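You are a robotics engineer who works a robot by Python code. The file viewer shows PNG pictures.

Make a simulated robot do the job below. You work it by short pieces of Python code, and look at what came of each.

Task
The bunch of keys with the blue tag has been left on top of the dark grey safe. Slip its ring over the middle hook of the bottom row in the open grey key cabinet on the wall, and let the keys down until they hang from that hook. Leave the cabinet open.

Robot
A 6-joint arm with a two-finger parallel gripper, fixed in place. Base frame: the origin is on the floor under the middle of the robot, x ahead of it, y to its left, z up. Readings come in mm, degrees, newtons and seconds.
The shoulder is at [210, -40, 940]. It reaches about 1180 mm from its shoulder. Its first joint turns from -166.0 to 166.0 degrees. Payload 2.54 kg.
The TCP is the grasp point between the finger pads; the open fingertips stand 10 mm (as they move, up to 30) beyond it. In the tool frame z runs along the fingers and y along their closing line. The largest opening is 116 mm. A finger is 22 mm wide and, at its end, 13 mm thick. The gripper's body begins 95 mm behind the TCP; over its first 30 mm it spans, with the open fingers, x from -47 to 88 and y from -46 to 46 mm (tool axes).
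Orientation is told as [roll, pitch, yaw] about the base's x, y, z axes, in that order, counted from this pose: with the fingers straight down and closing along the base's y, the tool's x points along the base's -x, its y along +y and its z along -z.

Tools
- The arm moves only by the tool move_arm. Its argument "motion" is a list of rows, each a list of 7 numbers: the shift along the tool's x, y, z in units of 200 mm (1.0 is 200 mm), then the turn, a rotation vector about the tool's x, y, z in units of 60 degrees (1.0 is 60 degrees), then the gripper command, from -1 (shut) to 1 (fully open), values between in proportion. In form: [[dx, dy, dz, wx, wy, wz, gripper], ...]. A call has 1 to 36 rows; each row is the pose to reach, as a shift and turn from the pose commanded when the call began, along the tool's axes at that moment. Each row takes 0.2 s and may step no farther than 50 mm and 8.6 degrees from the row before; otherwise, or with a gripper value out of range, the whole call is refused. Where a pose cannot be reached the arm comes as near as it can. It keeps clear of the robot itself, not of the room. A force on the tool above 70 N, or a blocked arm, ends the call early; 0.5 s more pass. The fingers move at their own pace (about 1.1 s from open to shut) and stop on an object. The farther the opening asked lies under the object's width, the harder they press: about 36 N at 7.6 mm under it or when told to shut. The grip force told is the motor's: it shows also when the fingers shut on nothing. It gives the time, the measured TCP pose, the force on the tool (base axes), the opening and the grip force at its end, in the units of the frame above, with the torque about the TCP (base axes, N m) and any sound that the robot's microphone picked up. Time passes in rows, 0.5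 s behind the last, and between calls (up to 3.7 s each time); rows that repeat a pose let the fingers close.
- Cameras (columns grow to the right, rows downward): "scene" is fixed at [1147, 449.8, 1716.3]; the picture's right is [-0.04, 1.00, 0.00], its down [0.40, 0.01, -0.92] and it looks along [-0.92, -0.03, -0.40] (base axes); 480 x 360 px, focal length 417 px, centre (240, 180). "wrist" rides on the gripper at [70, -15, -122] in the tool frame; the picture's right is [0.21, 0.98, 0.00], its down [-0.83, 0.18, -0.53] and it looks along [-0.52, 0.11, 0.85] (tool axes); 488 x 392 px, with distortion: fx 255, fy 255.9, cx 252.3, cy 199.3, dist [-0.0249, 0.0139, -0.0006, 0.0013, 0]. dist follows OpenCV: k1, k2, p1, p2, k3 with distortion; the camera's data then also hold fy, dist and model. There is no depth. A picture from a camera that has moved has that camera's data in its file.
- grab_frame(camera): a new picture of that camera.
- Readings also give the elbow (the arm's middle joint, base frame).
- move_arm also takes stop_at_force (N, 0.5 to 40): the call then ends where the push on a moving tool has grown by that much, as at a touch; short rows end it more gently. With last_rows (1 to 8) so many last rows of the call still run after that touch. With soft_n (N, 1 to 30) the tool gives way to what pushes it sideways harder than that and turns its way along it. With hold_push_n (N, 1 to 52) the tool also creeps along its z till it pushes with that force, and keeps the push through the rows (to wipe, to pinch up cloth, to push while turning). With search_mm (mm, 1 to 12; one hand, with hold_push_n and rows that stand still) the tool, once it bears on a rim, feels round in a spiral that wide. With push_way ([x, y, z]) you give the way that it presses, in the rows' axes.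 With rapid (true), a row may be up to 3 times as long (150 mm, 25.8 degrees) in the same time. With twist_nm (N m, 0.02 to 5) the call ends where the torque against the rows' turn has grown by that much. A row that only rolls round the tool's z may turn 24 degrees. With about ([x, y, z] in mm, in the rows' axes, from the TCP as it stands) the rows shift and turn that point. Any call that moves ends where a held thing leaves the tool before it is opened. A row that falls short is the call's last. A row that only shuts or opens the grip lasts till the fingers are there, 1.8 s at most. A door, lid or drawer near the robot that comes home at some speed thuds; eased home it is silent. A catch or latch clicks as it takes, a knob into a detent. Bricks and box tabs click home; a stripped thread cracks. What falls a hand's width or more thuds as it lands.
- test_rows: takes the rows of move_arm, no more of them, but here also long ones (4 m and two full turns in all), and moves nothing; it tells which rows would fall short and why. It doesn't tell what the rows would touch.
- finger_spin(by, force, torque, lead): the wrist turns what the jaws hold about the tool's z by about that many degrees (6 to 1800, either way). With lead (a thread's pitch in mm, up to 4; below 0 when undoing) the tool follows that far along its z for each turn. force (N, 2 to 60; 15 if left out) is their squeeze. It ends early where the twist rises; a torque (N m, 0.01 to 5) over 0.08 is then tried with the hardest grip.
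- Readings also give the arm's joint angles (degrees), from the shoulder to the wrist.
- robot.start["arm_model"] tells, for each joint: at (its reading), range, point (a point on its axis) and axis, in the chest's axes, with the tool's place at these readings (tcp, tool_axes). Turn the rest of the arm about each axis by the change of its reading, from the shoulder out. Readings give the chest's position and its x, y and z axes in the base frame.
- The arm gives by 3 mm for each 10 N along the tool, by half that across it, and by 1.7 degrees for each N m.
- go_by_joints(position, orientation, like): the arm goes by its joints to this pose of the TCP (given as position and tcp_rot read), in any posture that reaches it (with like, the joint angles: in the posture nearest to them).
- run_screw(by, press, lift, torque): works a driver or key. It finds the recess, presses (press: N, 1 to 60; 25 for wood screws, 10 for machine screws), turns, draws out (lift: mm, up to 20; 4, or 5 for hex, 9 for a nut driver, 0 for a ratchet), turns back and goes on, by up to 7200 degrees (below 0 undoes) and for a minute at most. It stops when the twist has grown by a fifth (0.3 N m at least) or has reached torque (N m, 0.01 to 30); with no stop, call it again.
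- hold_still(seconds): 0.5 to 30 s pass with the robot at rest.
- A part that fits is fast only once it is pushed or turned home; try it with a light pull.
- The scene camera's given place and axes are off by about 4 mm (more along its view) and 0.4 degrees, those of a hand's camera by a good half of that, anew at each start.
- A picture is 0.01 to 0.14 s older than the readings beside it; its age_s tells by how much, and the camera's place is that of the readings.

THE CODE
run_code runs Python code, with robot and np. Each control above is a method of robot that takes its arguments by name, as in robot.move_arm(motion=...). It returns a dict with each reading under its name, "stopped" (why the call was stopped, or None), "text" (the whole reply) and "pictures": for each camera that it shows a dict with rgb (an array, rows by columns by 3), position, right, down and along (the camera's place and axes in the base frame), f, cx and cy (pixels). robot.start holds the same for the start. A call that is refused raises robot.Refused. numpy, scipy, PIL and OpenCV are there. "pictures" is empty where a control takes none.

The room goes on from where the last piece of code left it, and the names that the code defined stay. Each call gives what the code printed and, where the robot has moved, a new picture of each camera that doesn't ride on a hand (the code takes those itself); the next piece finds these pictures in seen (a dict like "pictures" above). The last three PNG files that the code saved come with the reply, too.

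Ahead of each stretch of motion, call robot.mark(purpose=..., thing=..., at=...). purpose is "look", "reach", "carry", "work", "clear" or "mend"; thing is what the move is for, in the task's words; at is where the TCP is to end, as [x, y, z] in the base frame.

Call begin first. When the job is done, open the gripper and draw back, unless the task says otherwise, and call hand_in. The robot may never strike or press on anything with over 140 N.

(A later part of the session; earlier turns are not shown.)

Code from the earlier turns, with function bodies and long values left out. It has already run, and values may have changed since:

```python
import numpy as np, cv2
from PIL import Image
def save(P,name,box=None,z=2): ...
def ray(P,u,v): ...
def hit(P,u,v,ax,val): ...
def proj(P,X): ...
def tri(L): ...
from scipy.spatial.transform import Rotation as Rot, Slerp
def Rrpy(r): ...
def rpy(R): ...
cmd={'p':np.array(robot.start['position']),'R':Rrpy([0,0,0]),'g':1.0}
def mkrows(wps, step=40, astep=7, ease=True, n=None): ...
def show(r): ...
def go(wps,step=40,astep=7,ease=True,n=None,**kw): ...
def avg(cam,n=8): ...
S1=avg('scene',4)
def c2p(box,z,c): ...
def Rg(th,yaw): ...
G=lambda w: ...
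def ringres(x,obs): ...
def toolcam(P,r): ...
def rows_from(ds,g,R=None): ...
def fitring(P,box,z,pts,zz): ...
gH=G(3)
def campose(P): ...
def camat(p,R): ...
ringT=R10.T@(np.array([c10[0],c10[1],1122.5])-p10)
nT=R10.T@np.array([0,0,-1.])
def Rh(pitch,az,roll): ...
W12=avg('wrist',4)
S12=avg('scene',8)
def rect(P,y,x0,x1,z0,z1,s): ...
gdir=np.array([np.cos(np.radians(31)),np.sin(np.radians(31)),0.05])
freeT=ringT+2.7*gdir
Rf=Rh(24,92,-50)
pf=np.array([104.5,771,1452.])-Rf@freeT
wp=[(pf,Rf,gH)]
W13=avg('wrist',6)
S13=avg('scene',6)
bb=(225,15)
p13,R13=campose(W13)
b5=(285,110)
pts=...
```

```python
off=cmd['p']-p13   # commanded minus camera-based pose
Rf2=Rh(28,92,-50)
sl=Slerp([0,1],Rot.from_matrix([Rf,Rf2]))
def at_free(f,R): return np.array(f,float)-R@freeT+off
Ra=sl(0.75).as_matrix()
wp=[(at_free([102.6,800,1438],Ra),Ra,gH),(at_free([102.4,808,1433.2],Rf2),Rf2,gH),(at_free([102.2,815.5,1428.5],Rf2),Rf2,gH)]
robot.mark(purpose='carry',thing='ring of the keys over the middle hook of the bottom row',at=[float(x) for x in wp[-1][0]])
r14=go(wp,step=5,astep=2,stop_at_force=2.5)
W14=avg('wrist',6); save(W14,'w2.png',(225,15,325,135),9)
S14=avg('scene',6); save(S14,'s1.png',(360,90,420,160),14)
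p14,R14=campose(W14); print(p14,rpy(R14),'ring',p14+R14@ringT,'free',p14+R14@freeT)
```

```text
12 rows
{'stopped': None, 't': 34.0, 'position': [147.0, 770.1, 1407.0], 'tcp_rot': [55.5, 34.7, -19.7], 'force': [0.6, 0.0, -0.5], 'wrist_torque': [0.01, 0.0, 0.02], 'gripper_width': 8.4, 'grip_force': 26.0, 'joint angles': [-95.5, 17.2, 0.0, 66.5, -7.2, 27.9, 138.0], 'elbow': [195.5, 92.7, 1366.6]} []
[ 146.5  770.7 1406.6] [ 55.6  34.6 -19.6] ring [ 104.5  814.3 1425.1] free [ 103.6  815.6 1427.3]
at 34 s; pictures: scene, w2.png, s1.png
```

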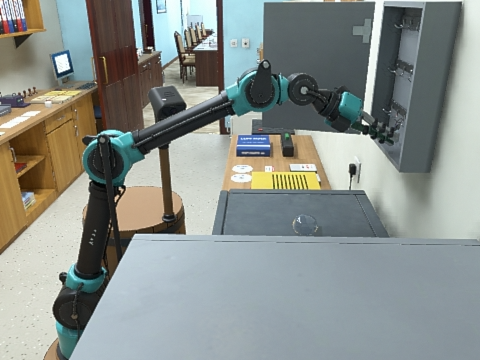

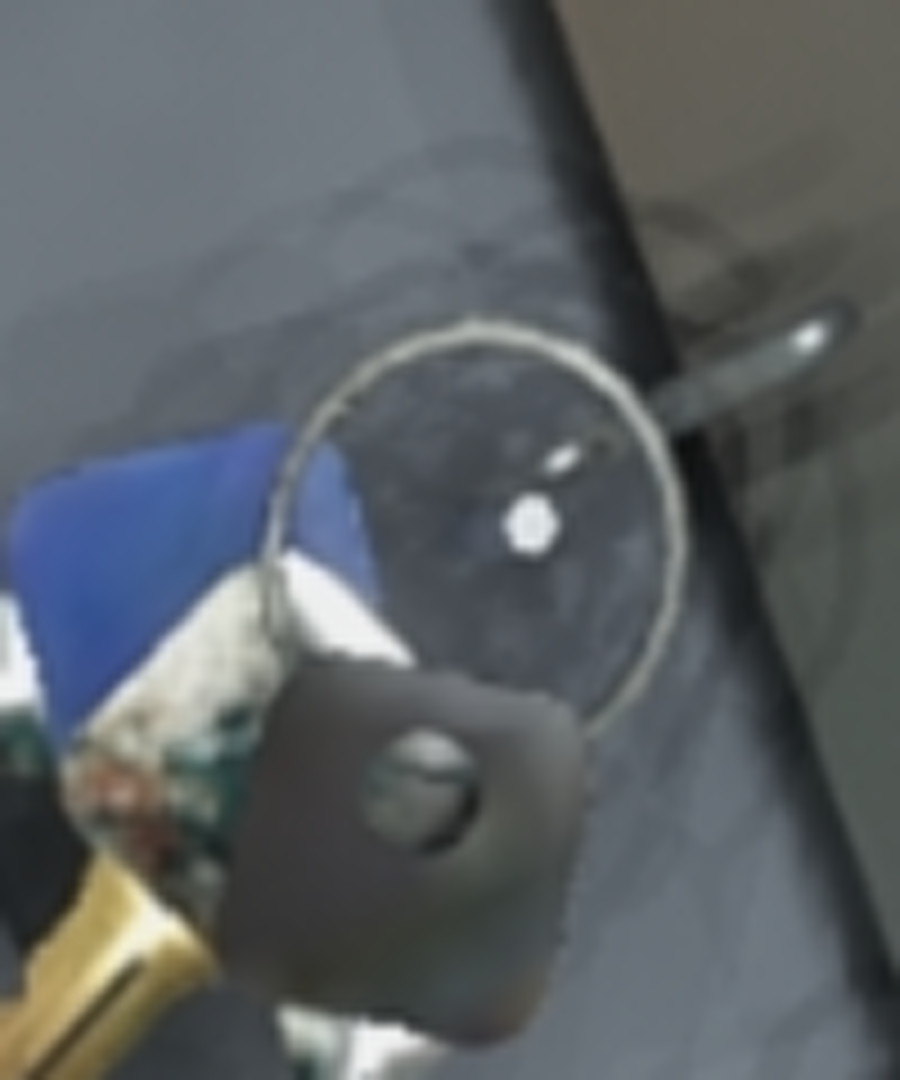

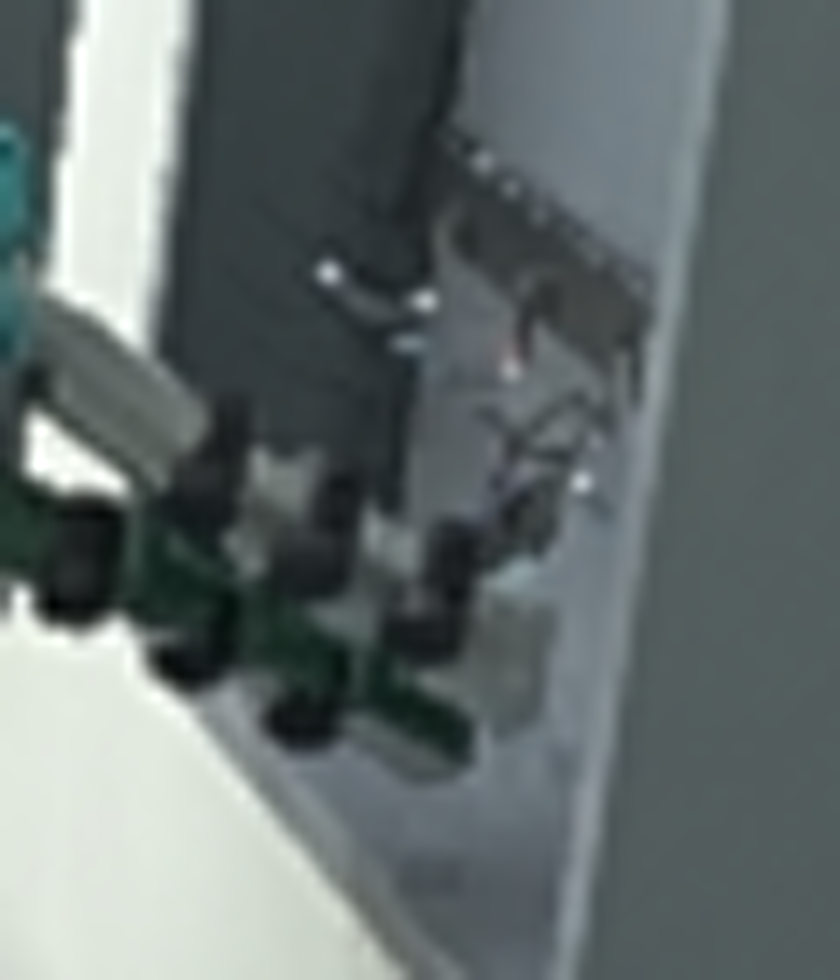

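```python
print('tip',tri([(W12,*c2p(bb,9,(168,228))),(W13,*c2p(bb,9,(408,500))),(W14,*c2p(bb,9,(531,523)))]))
ds=[(-0.4,0,-1.5),(-0.8,0,-3),(-1,0,-4.2)]+[(-1,0,-4.2-0.8*i) for i in range(1,8)]
robot.mark(purpose='carry',thing='keys down onto the middle hook',at=[146,770,1398.5])
r15=robot.move_arm(motion=rows_from(ds,gH),stop_at_force=2.0); print(r15['text'])
W15=avg('wrist',6); save(W15,'w2.png',(225,15,325,135),9); save(W15,'w.png',z=2)
S15=avg('scene',6); save(S15,'s1.png',(360,90,420,160),14)
p15,R15=campose(W15); print(p15,rpy(R15),'ring',p15+R15@ringT)
```

```text
tip (array([ 103.1,  807.1, 1433.7]), [array([-0.9, -0.3]), array([0. , 0.6]), array([ 1.7, -0.1])])
t: 35.8
position: [145.9, 771.4, 1402.0]
tcp_rot: [55.6, 34.6, -19.5]
force: [1.0, -1.1, -0.7]
wrist_torque: [0.0, -0.01, 0.03]
gripper_width: 8.4
grip_force: 26.3
joint angles: [-95.6, 17.1, 0.0, 67.3, -7.2, 27.9, 138.1]
elbow: [194.9, 91.4, 1363.2]
joints allow a turn about the tool's z of: [30.0, -310.0]
chest position: [211.5, 0.5, 939.5]
chest axes: [[1.0, 0.0, -0.0004], [0.0, 1.0, -0.0014], [0.0004, 0.0014, 1.0]]
stopped in row 6: the force on the tool changed by as much as was asked; the commanded pose now lies on the row's line, as far along as the tool got
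[ 145.3  772.7 1402.7] [ 55.6  34.7 -19.6] ring [ 103.3  816.3 1421.2]
at 36 s; pictures: scene, w2.png, w.png, s1.png
```

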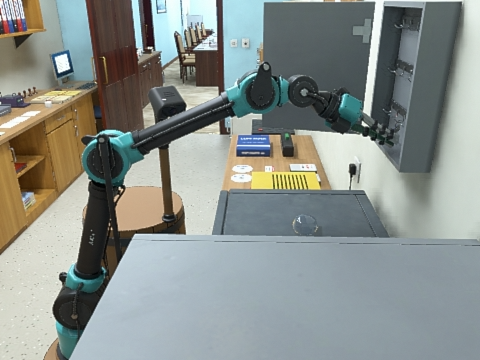

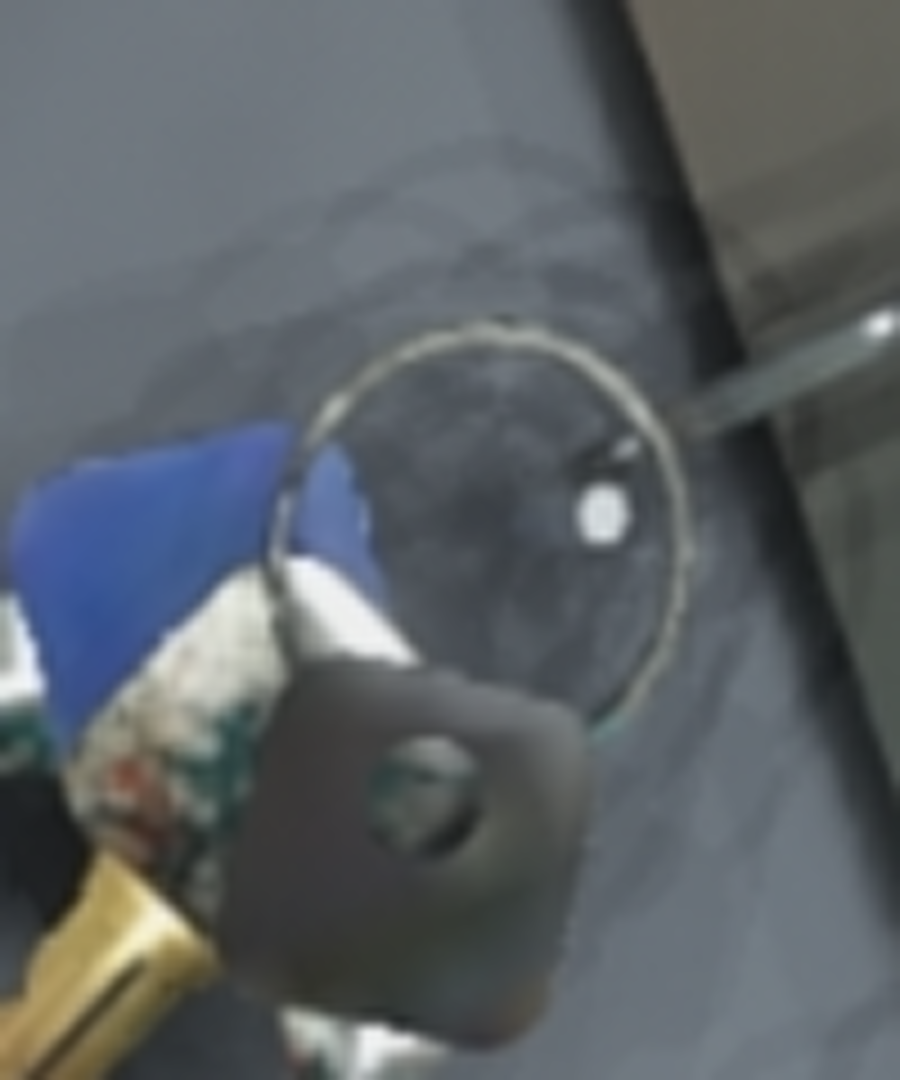

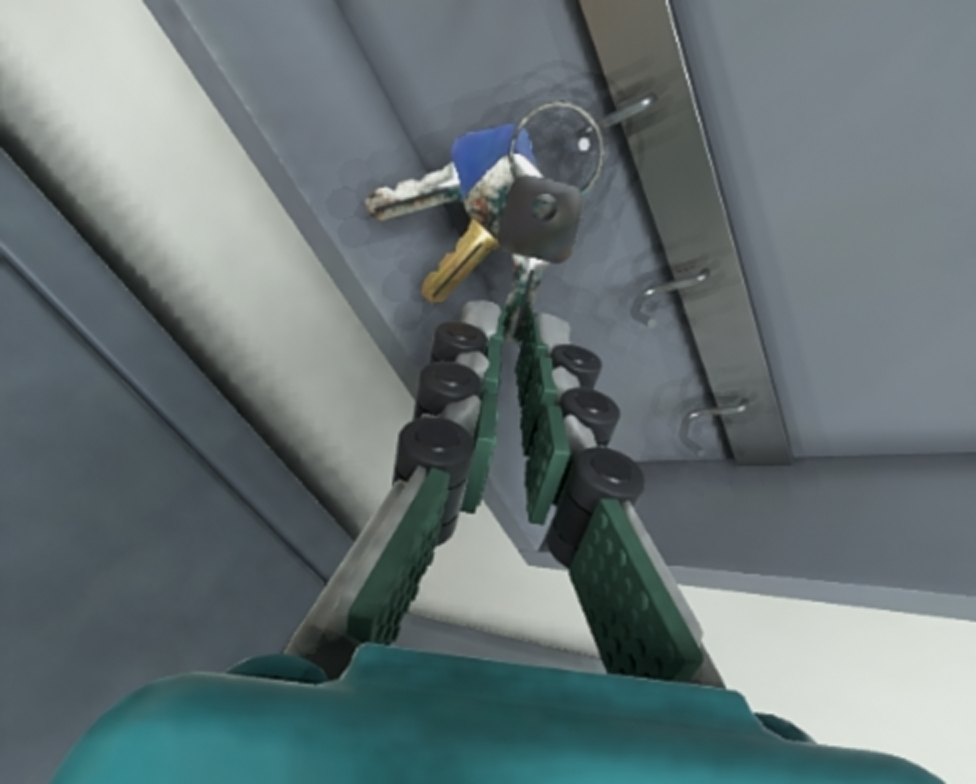

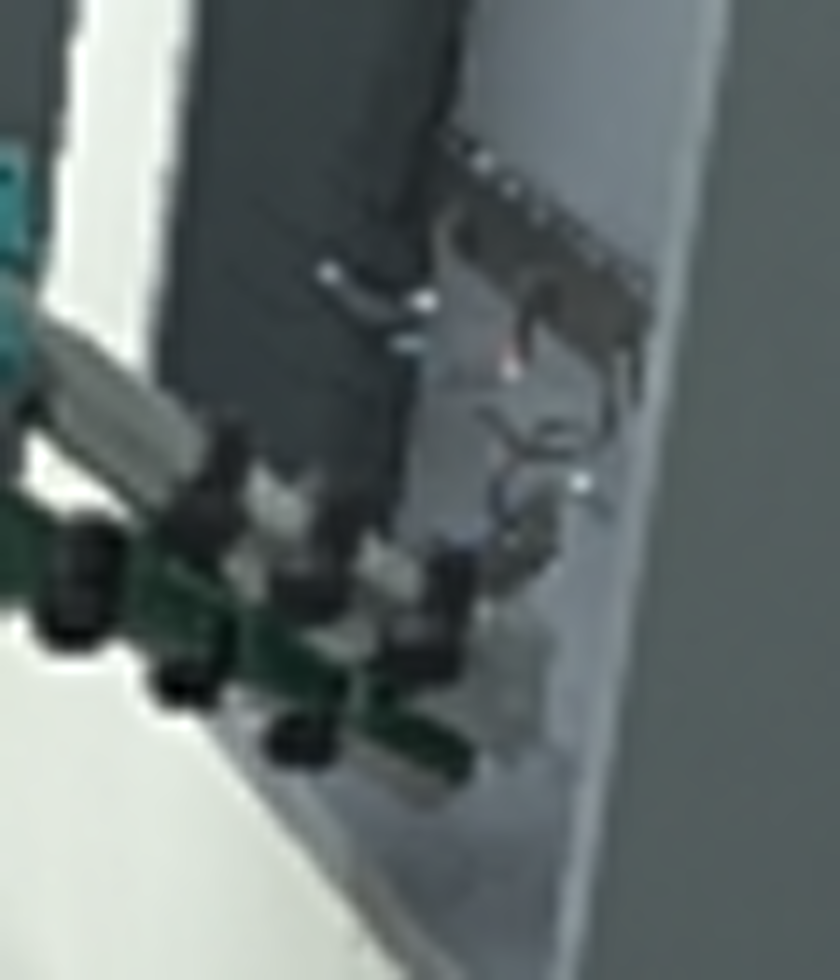

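```python
def shift(A,B,box):
    a=cv2.cvtColor(A['rgb'],cv2.COLOR_RGB2GRAY).astype(np.float32); b=cv2.cvtColor(B['rgb'],cv2.COLOR_RGB2GRAY).astype(np.float32)
    x0,y0,x1,y1=box; t=cv2.resize(a[y0:y1,x0:x1],None,fx=8,fy=8,interpolation=cv2.INTER_CUBIC); s=cv2.resize(b[y0-4:y1+4,x0-4:x1+4],None,fx=8,fy=8,interpolation=cv2.INTER_CUBIC)
    m=cv2.matchTemplate(s,t,cv2.TM_CCOEFF_NORMED); _,v,_,l=cv2.minMaxLoc(m); return (l[0]/8-4,l[1]/8-4,round(v,2))
for nm,b in [('blue tip',(180,92,200,112)),('gold tip',(208,132,228,153)),('black hole',(264,94,282,112)),('ring top',(268,47,292,56)),('ring right',(296,66,305,86)),('finger',(218,160,244,180))]: print(nm,shift(W14,W15,b))
# floor edges from three views
for y in (778,782,786): print('front',y,hit(W12,140,24,1,y)[2].round(1),hit(W13,*c2p((90,0),6,(400,478)),1,y)[2].round(1),hit(W15,298/2,198/2,1,y)[2].round(1))
for y in (834,838,842): print('back',y,hit(W12,160,10,1,y)[2].round(1),hit(W13,*c2p((90,0),6,(620,325)),1,y)[2].round(1),hit(W15,378/2,85/2,1,y)[2].round(1))
print('corner',tri([(W12,640/2.5,478/2.5),(W13,511/2,498/2),(W15,528/2,565/2)]))
print('blue tip',p15+R15@(ringT+[-56*np.cos(1.1)-4,-56*np.sin(1.1),3]))
save(W15,'w.png',(120,60,260,210),7)
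```

```text
blue tip (0.625, -0.625, 0.96)
gold tip (0.25, -0.25, 0.98)
black hole (0.5, 0.375, 0.93)
ring top (0.875, 0.125, 0.92)
ring right (1.0, -0.375, 0.79)
finger (0.0, 0.0, 1.0)
front 778 1368.1 1366.3 1365.8
front 782 1365.9 1362.4 1360.9
front 786 1363.6 1358.6 1355.9
back 834 1367.0 1364.9 1363.9
back 838 1365.1 1362.1 1360.7
back 842 1363.2 1359.2 1357.5
corner (array([ 249.5,  782.7, 1351.4]), [array([-0.1,  0.1]), array([-0.1, -0.5]), array([0.3, 0.5])])
blue tip [  94.4  792.2 1369.2]
at 36 s; pictures: w.png
```

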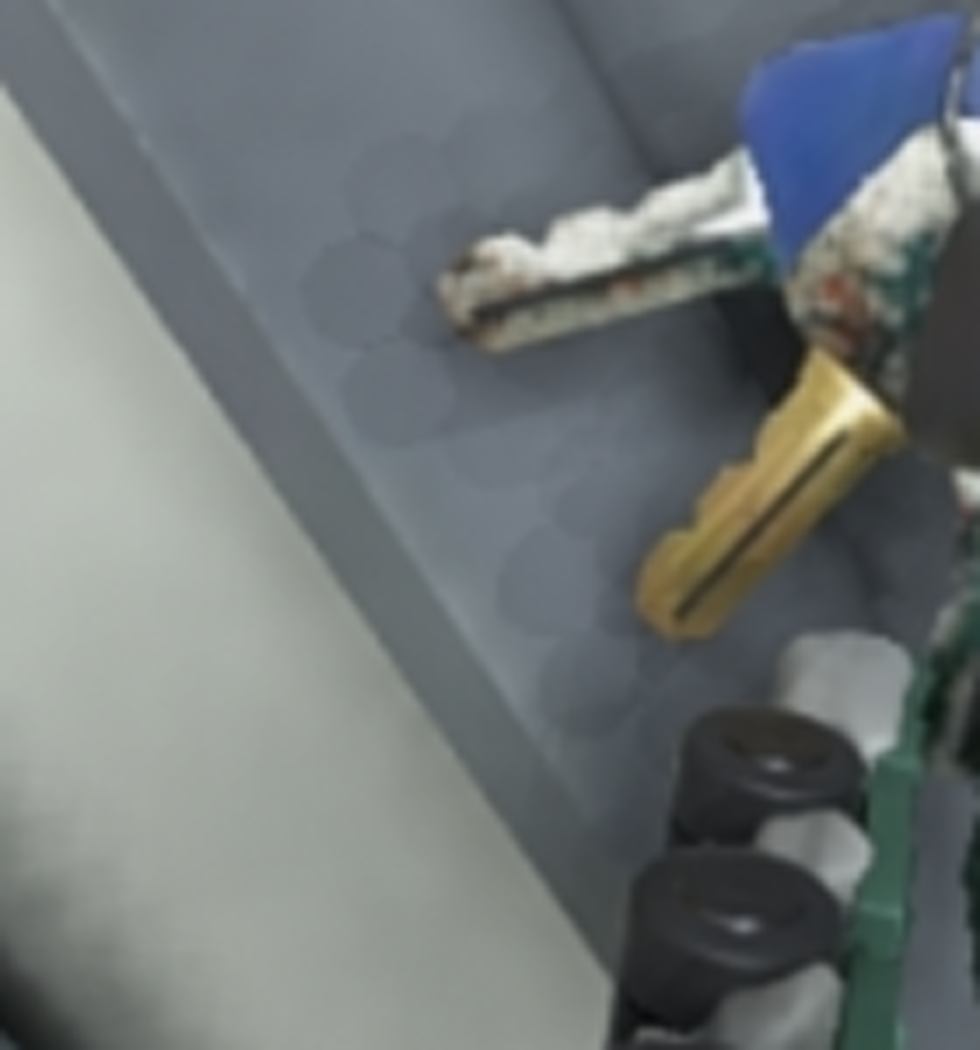

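```python
cmd.update(p=np.array(r15['position']),R=Rf2)
end=cmd['p']-115*Rf2[:,2]
robot.mark(purpose='clear',thing='bunch of keys with the blue tag',at=[float(x) for x in end])
rows=[[0,0,0,0,0,0,G(17)]]+[[0,0,-d/200,0,0,0,G(w)] for d,w in [(4,17),(13,17),(28,17),(48,25),(70,50),(90,80),(105,105),(113,116),(115,116)]]
r16=robot.move_arm(motion=rows); print(r16['text']); cmd.update(p=end,g=1.0)
W16=avg('wrist',1); save(W16,'w.png',z=2)
S16=avg('scene',1); save(S16,'s1.png',(360,90,420,160),14)
```

```text
t: 38.5
position: [149.0, 669.8, 1455.8]
tcp_rot: [55.2, 34.7, -19.7]
force: [0.1, -1.4, -0.3]
wrist_torque: [-0.01, 0.02, 0.02]
gripper_width: 115.9
grip_force: 0.1
joint angles: [-96.3, 6.1, 0.0, 61.3, -8.3, 28.2, 139.5]
elbow: [204.6, 6.2, 1382.8]
joints allow a turn about the tool's z of: [30.0, -310.0]
chest position: [211.5, 0.1, 939.5]
chest axes: [[1.0, 0.0, -0.0004], [0.0, 1.0, -0.001], [0.0004, 0.001, 1.0]]
at 38 s; pictures: scene, w.png, s1.png
```

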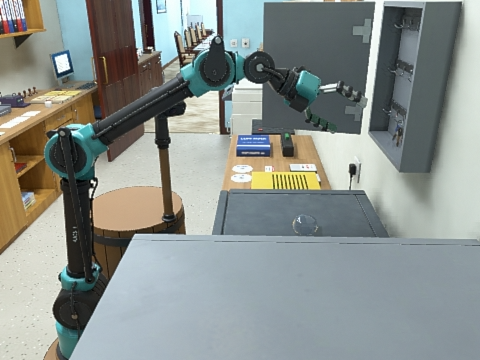

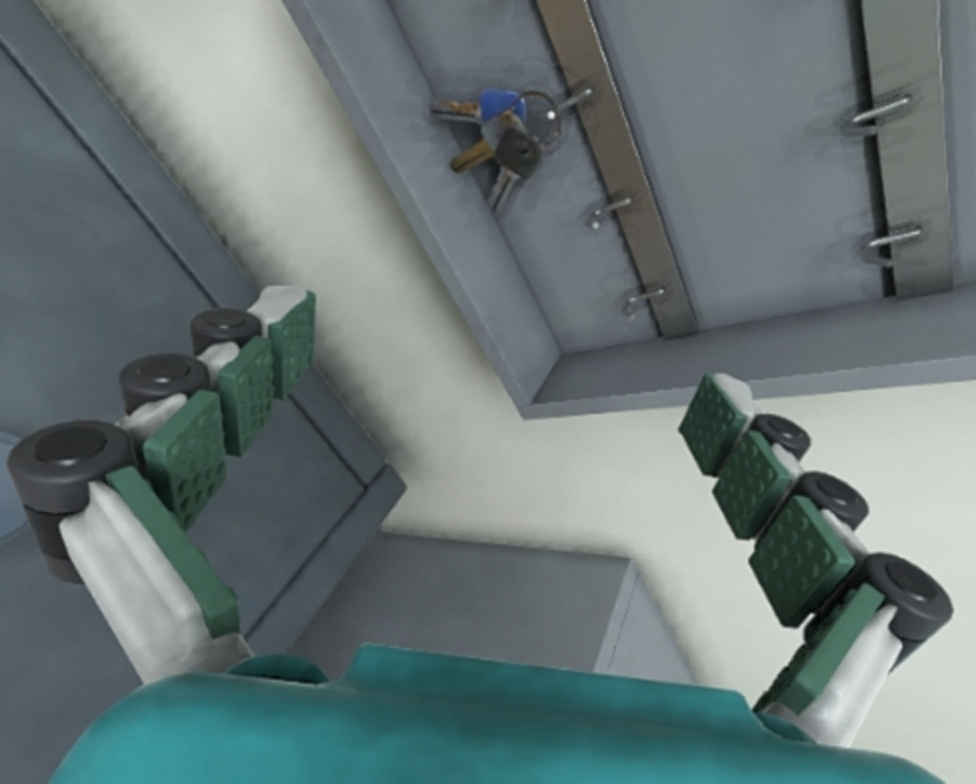

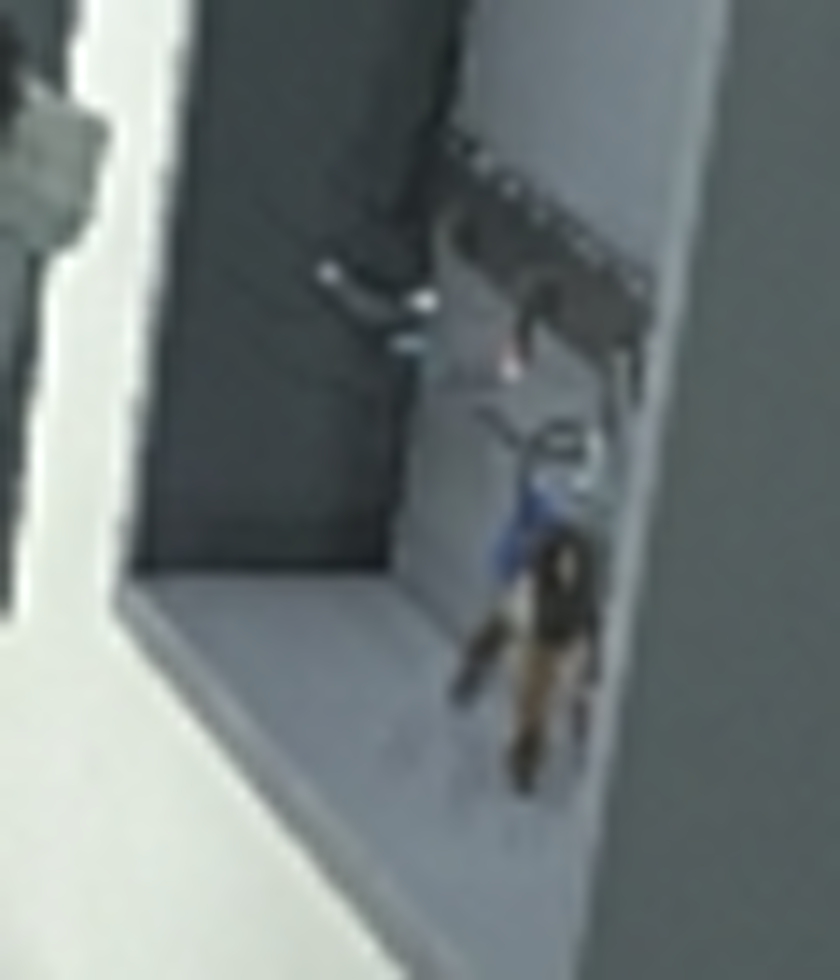

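```python
r17=robot.hold_still(seconds=2); print(r17['text'])
W17=avg('wrist',6); S17=avg('scene',6)
save(W17,'w.png',(200,25,310,120),9); save(S17,'s1.png',(360,90,420,160),14)
Image.fromarray(rect(W17,820,50,170,1345,1460,8)).save('w2.png')
print('change since last picture',np.abs(W17['rgb'][35:110,210:285].astype(int)-W16['rgb'][35:110,210:285]).mean())
```

```text
t: 40.5
position: [149.0, 670.0, 1455.6]
tcp_rot: [55.2, 34.8, -19.7]
force: [0.6, 0.1, 0.0]
mean force: [0.24, -0.06, 0.04]
wrist_torque: [0.01, 0.01, 0.01]
gripper_width: 115.9
grip_force: 0.0
joint angles: [-96.3, 6.2, 0.0, 61.3, -8.3, 28.2, 139.5]
elbow: [206.0, 9.7, 1381.9]
chest position: [211.5, 0.1, 939.5]
chest axes: [[1.0, 0.0, -0.0004], [0.0, 1.0, -0.001], [0.0004, 0.001, 1.0]]
change since last picture 2.4037925925925925
at 40 s; pictures: scene, w.png, s1.png, w2.png
```

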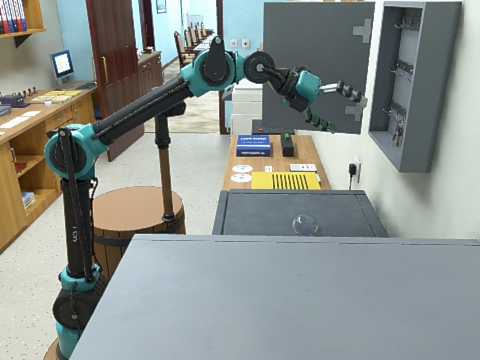

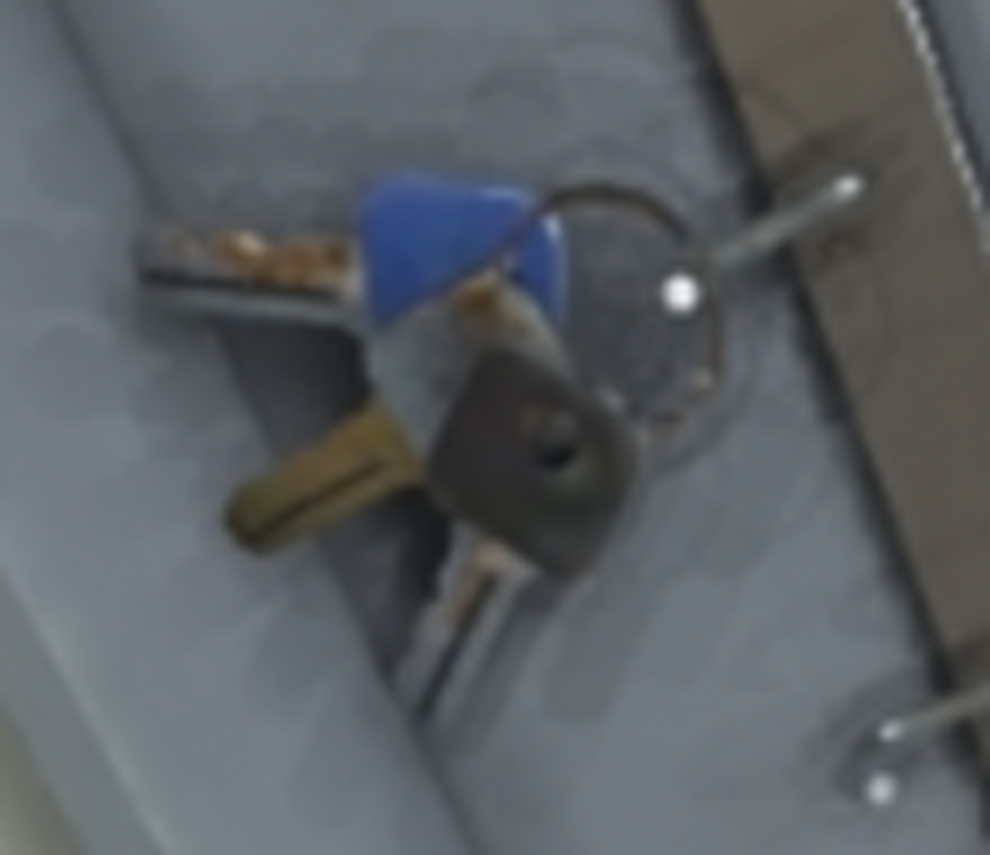

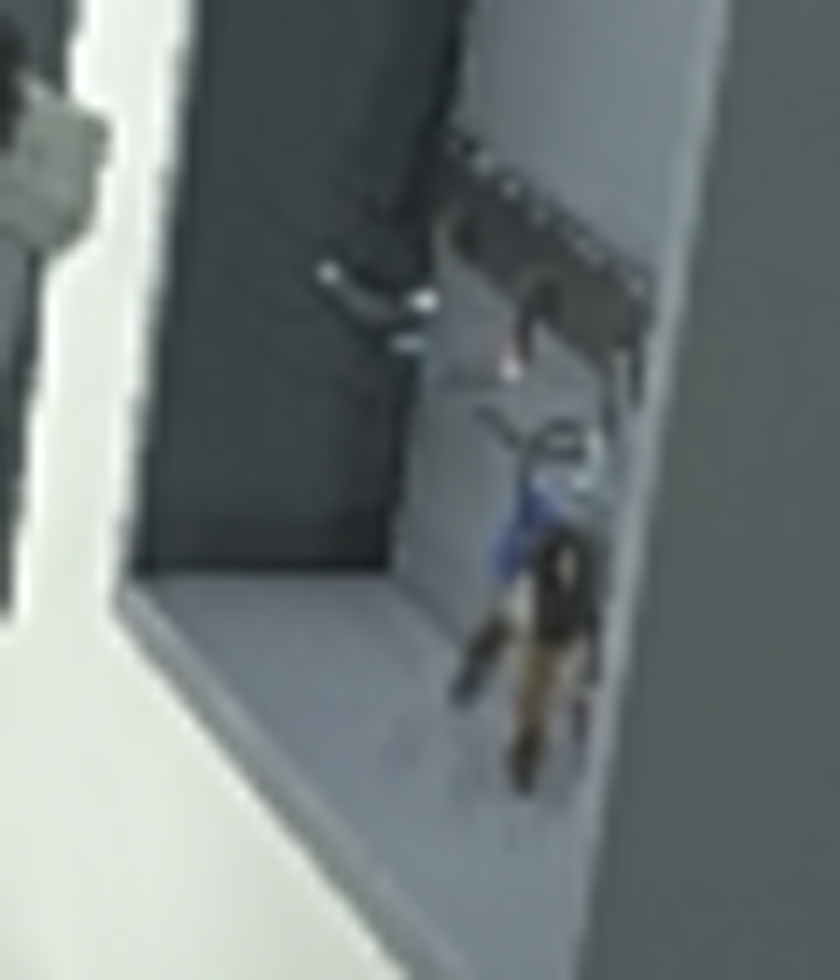

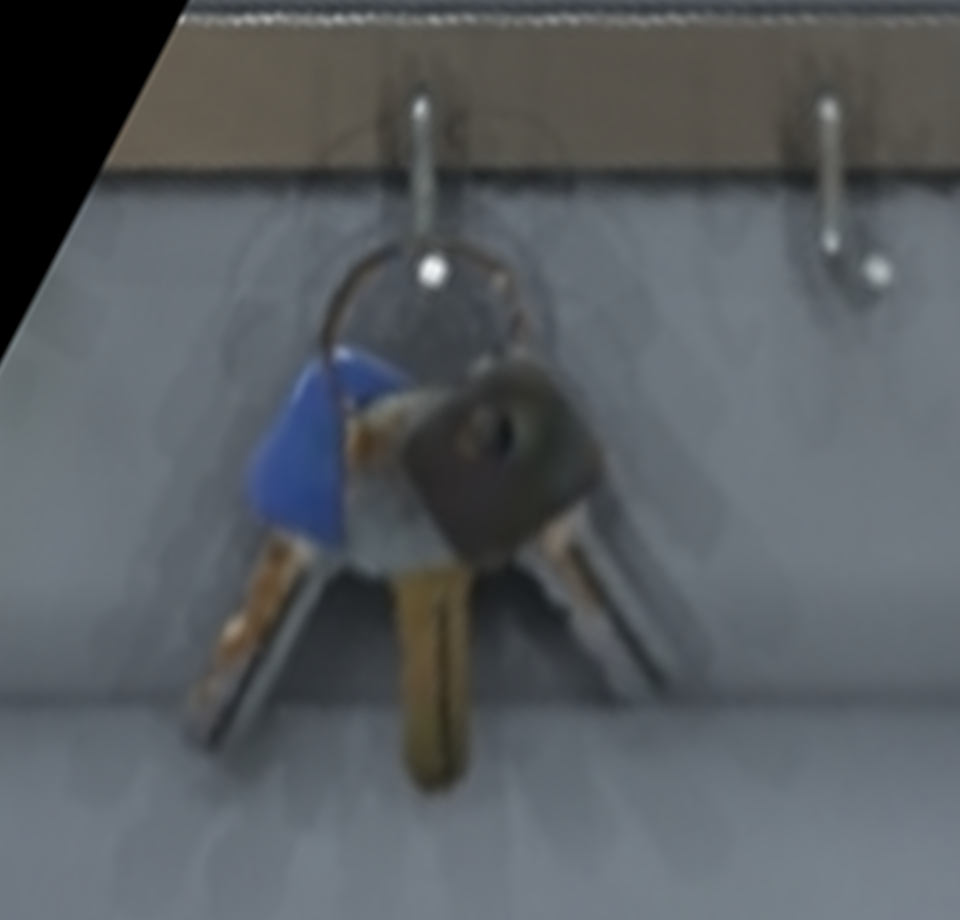

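```python
bq=(200,25)
print('gold tip',tri([(W17,*c2p(bq,9,(232,533))),(S17,*c2p((360,90),14,(523,795)))]))
print('ring top',tri([(W17,*c2p(bq,9,(703,268))),(S17,*c2p((360,90),14,(565,425)))]))
print('scene only: tip',hit(S17,*c2p((360,90),14,(523,795)),0,104),'floor far corner',hit(S17,*c2p((360,90),14,(395,573)),0,-35))
print('hook tip',hit(W17,*c2p(bq,9,(680,293)),1,807),'cabinet sides',hit(S17,400,172,2,1354)[0],hit(S17,368.3,133,2,1354)[0])
print('door/paperweight change',np.abs(S17['rgb'][0:70,330:380].astype(int)-S1['rgb'][0:70,330:380]).mean(),np.abs(S17['rgb'][214:236,292:320].astype(int)-S1['rgb'][214:236,292:320]).mean())
```

```text
gold tip (array([ 104.2,  820.1, 1364.1]), [array([ 1.8, -1.2]), array([-0.6,  0.7])])
ring top (array([ 102.5,  818.1, 1433.4]), [array([ 2.7, -1.9]), array([-0.6,  1. ])])
scene only: tip [ 104.   821.5 1366. ] floor far corner [ -35.   837.8 1367.4]
hook tip [ 103.2  807.  1432.2] cabinet sides 248.9082096072301 -56.63327212396052
door/paperweight change 1.3234285714285714 1.702922077922078
at 40 s; pictures: none, as the robot has not moved
```

Request:
hand_in()

```text
Handed in.
```

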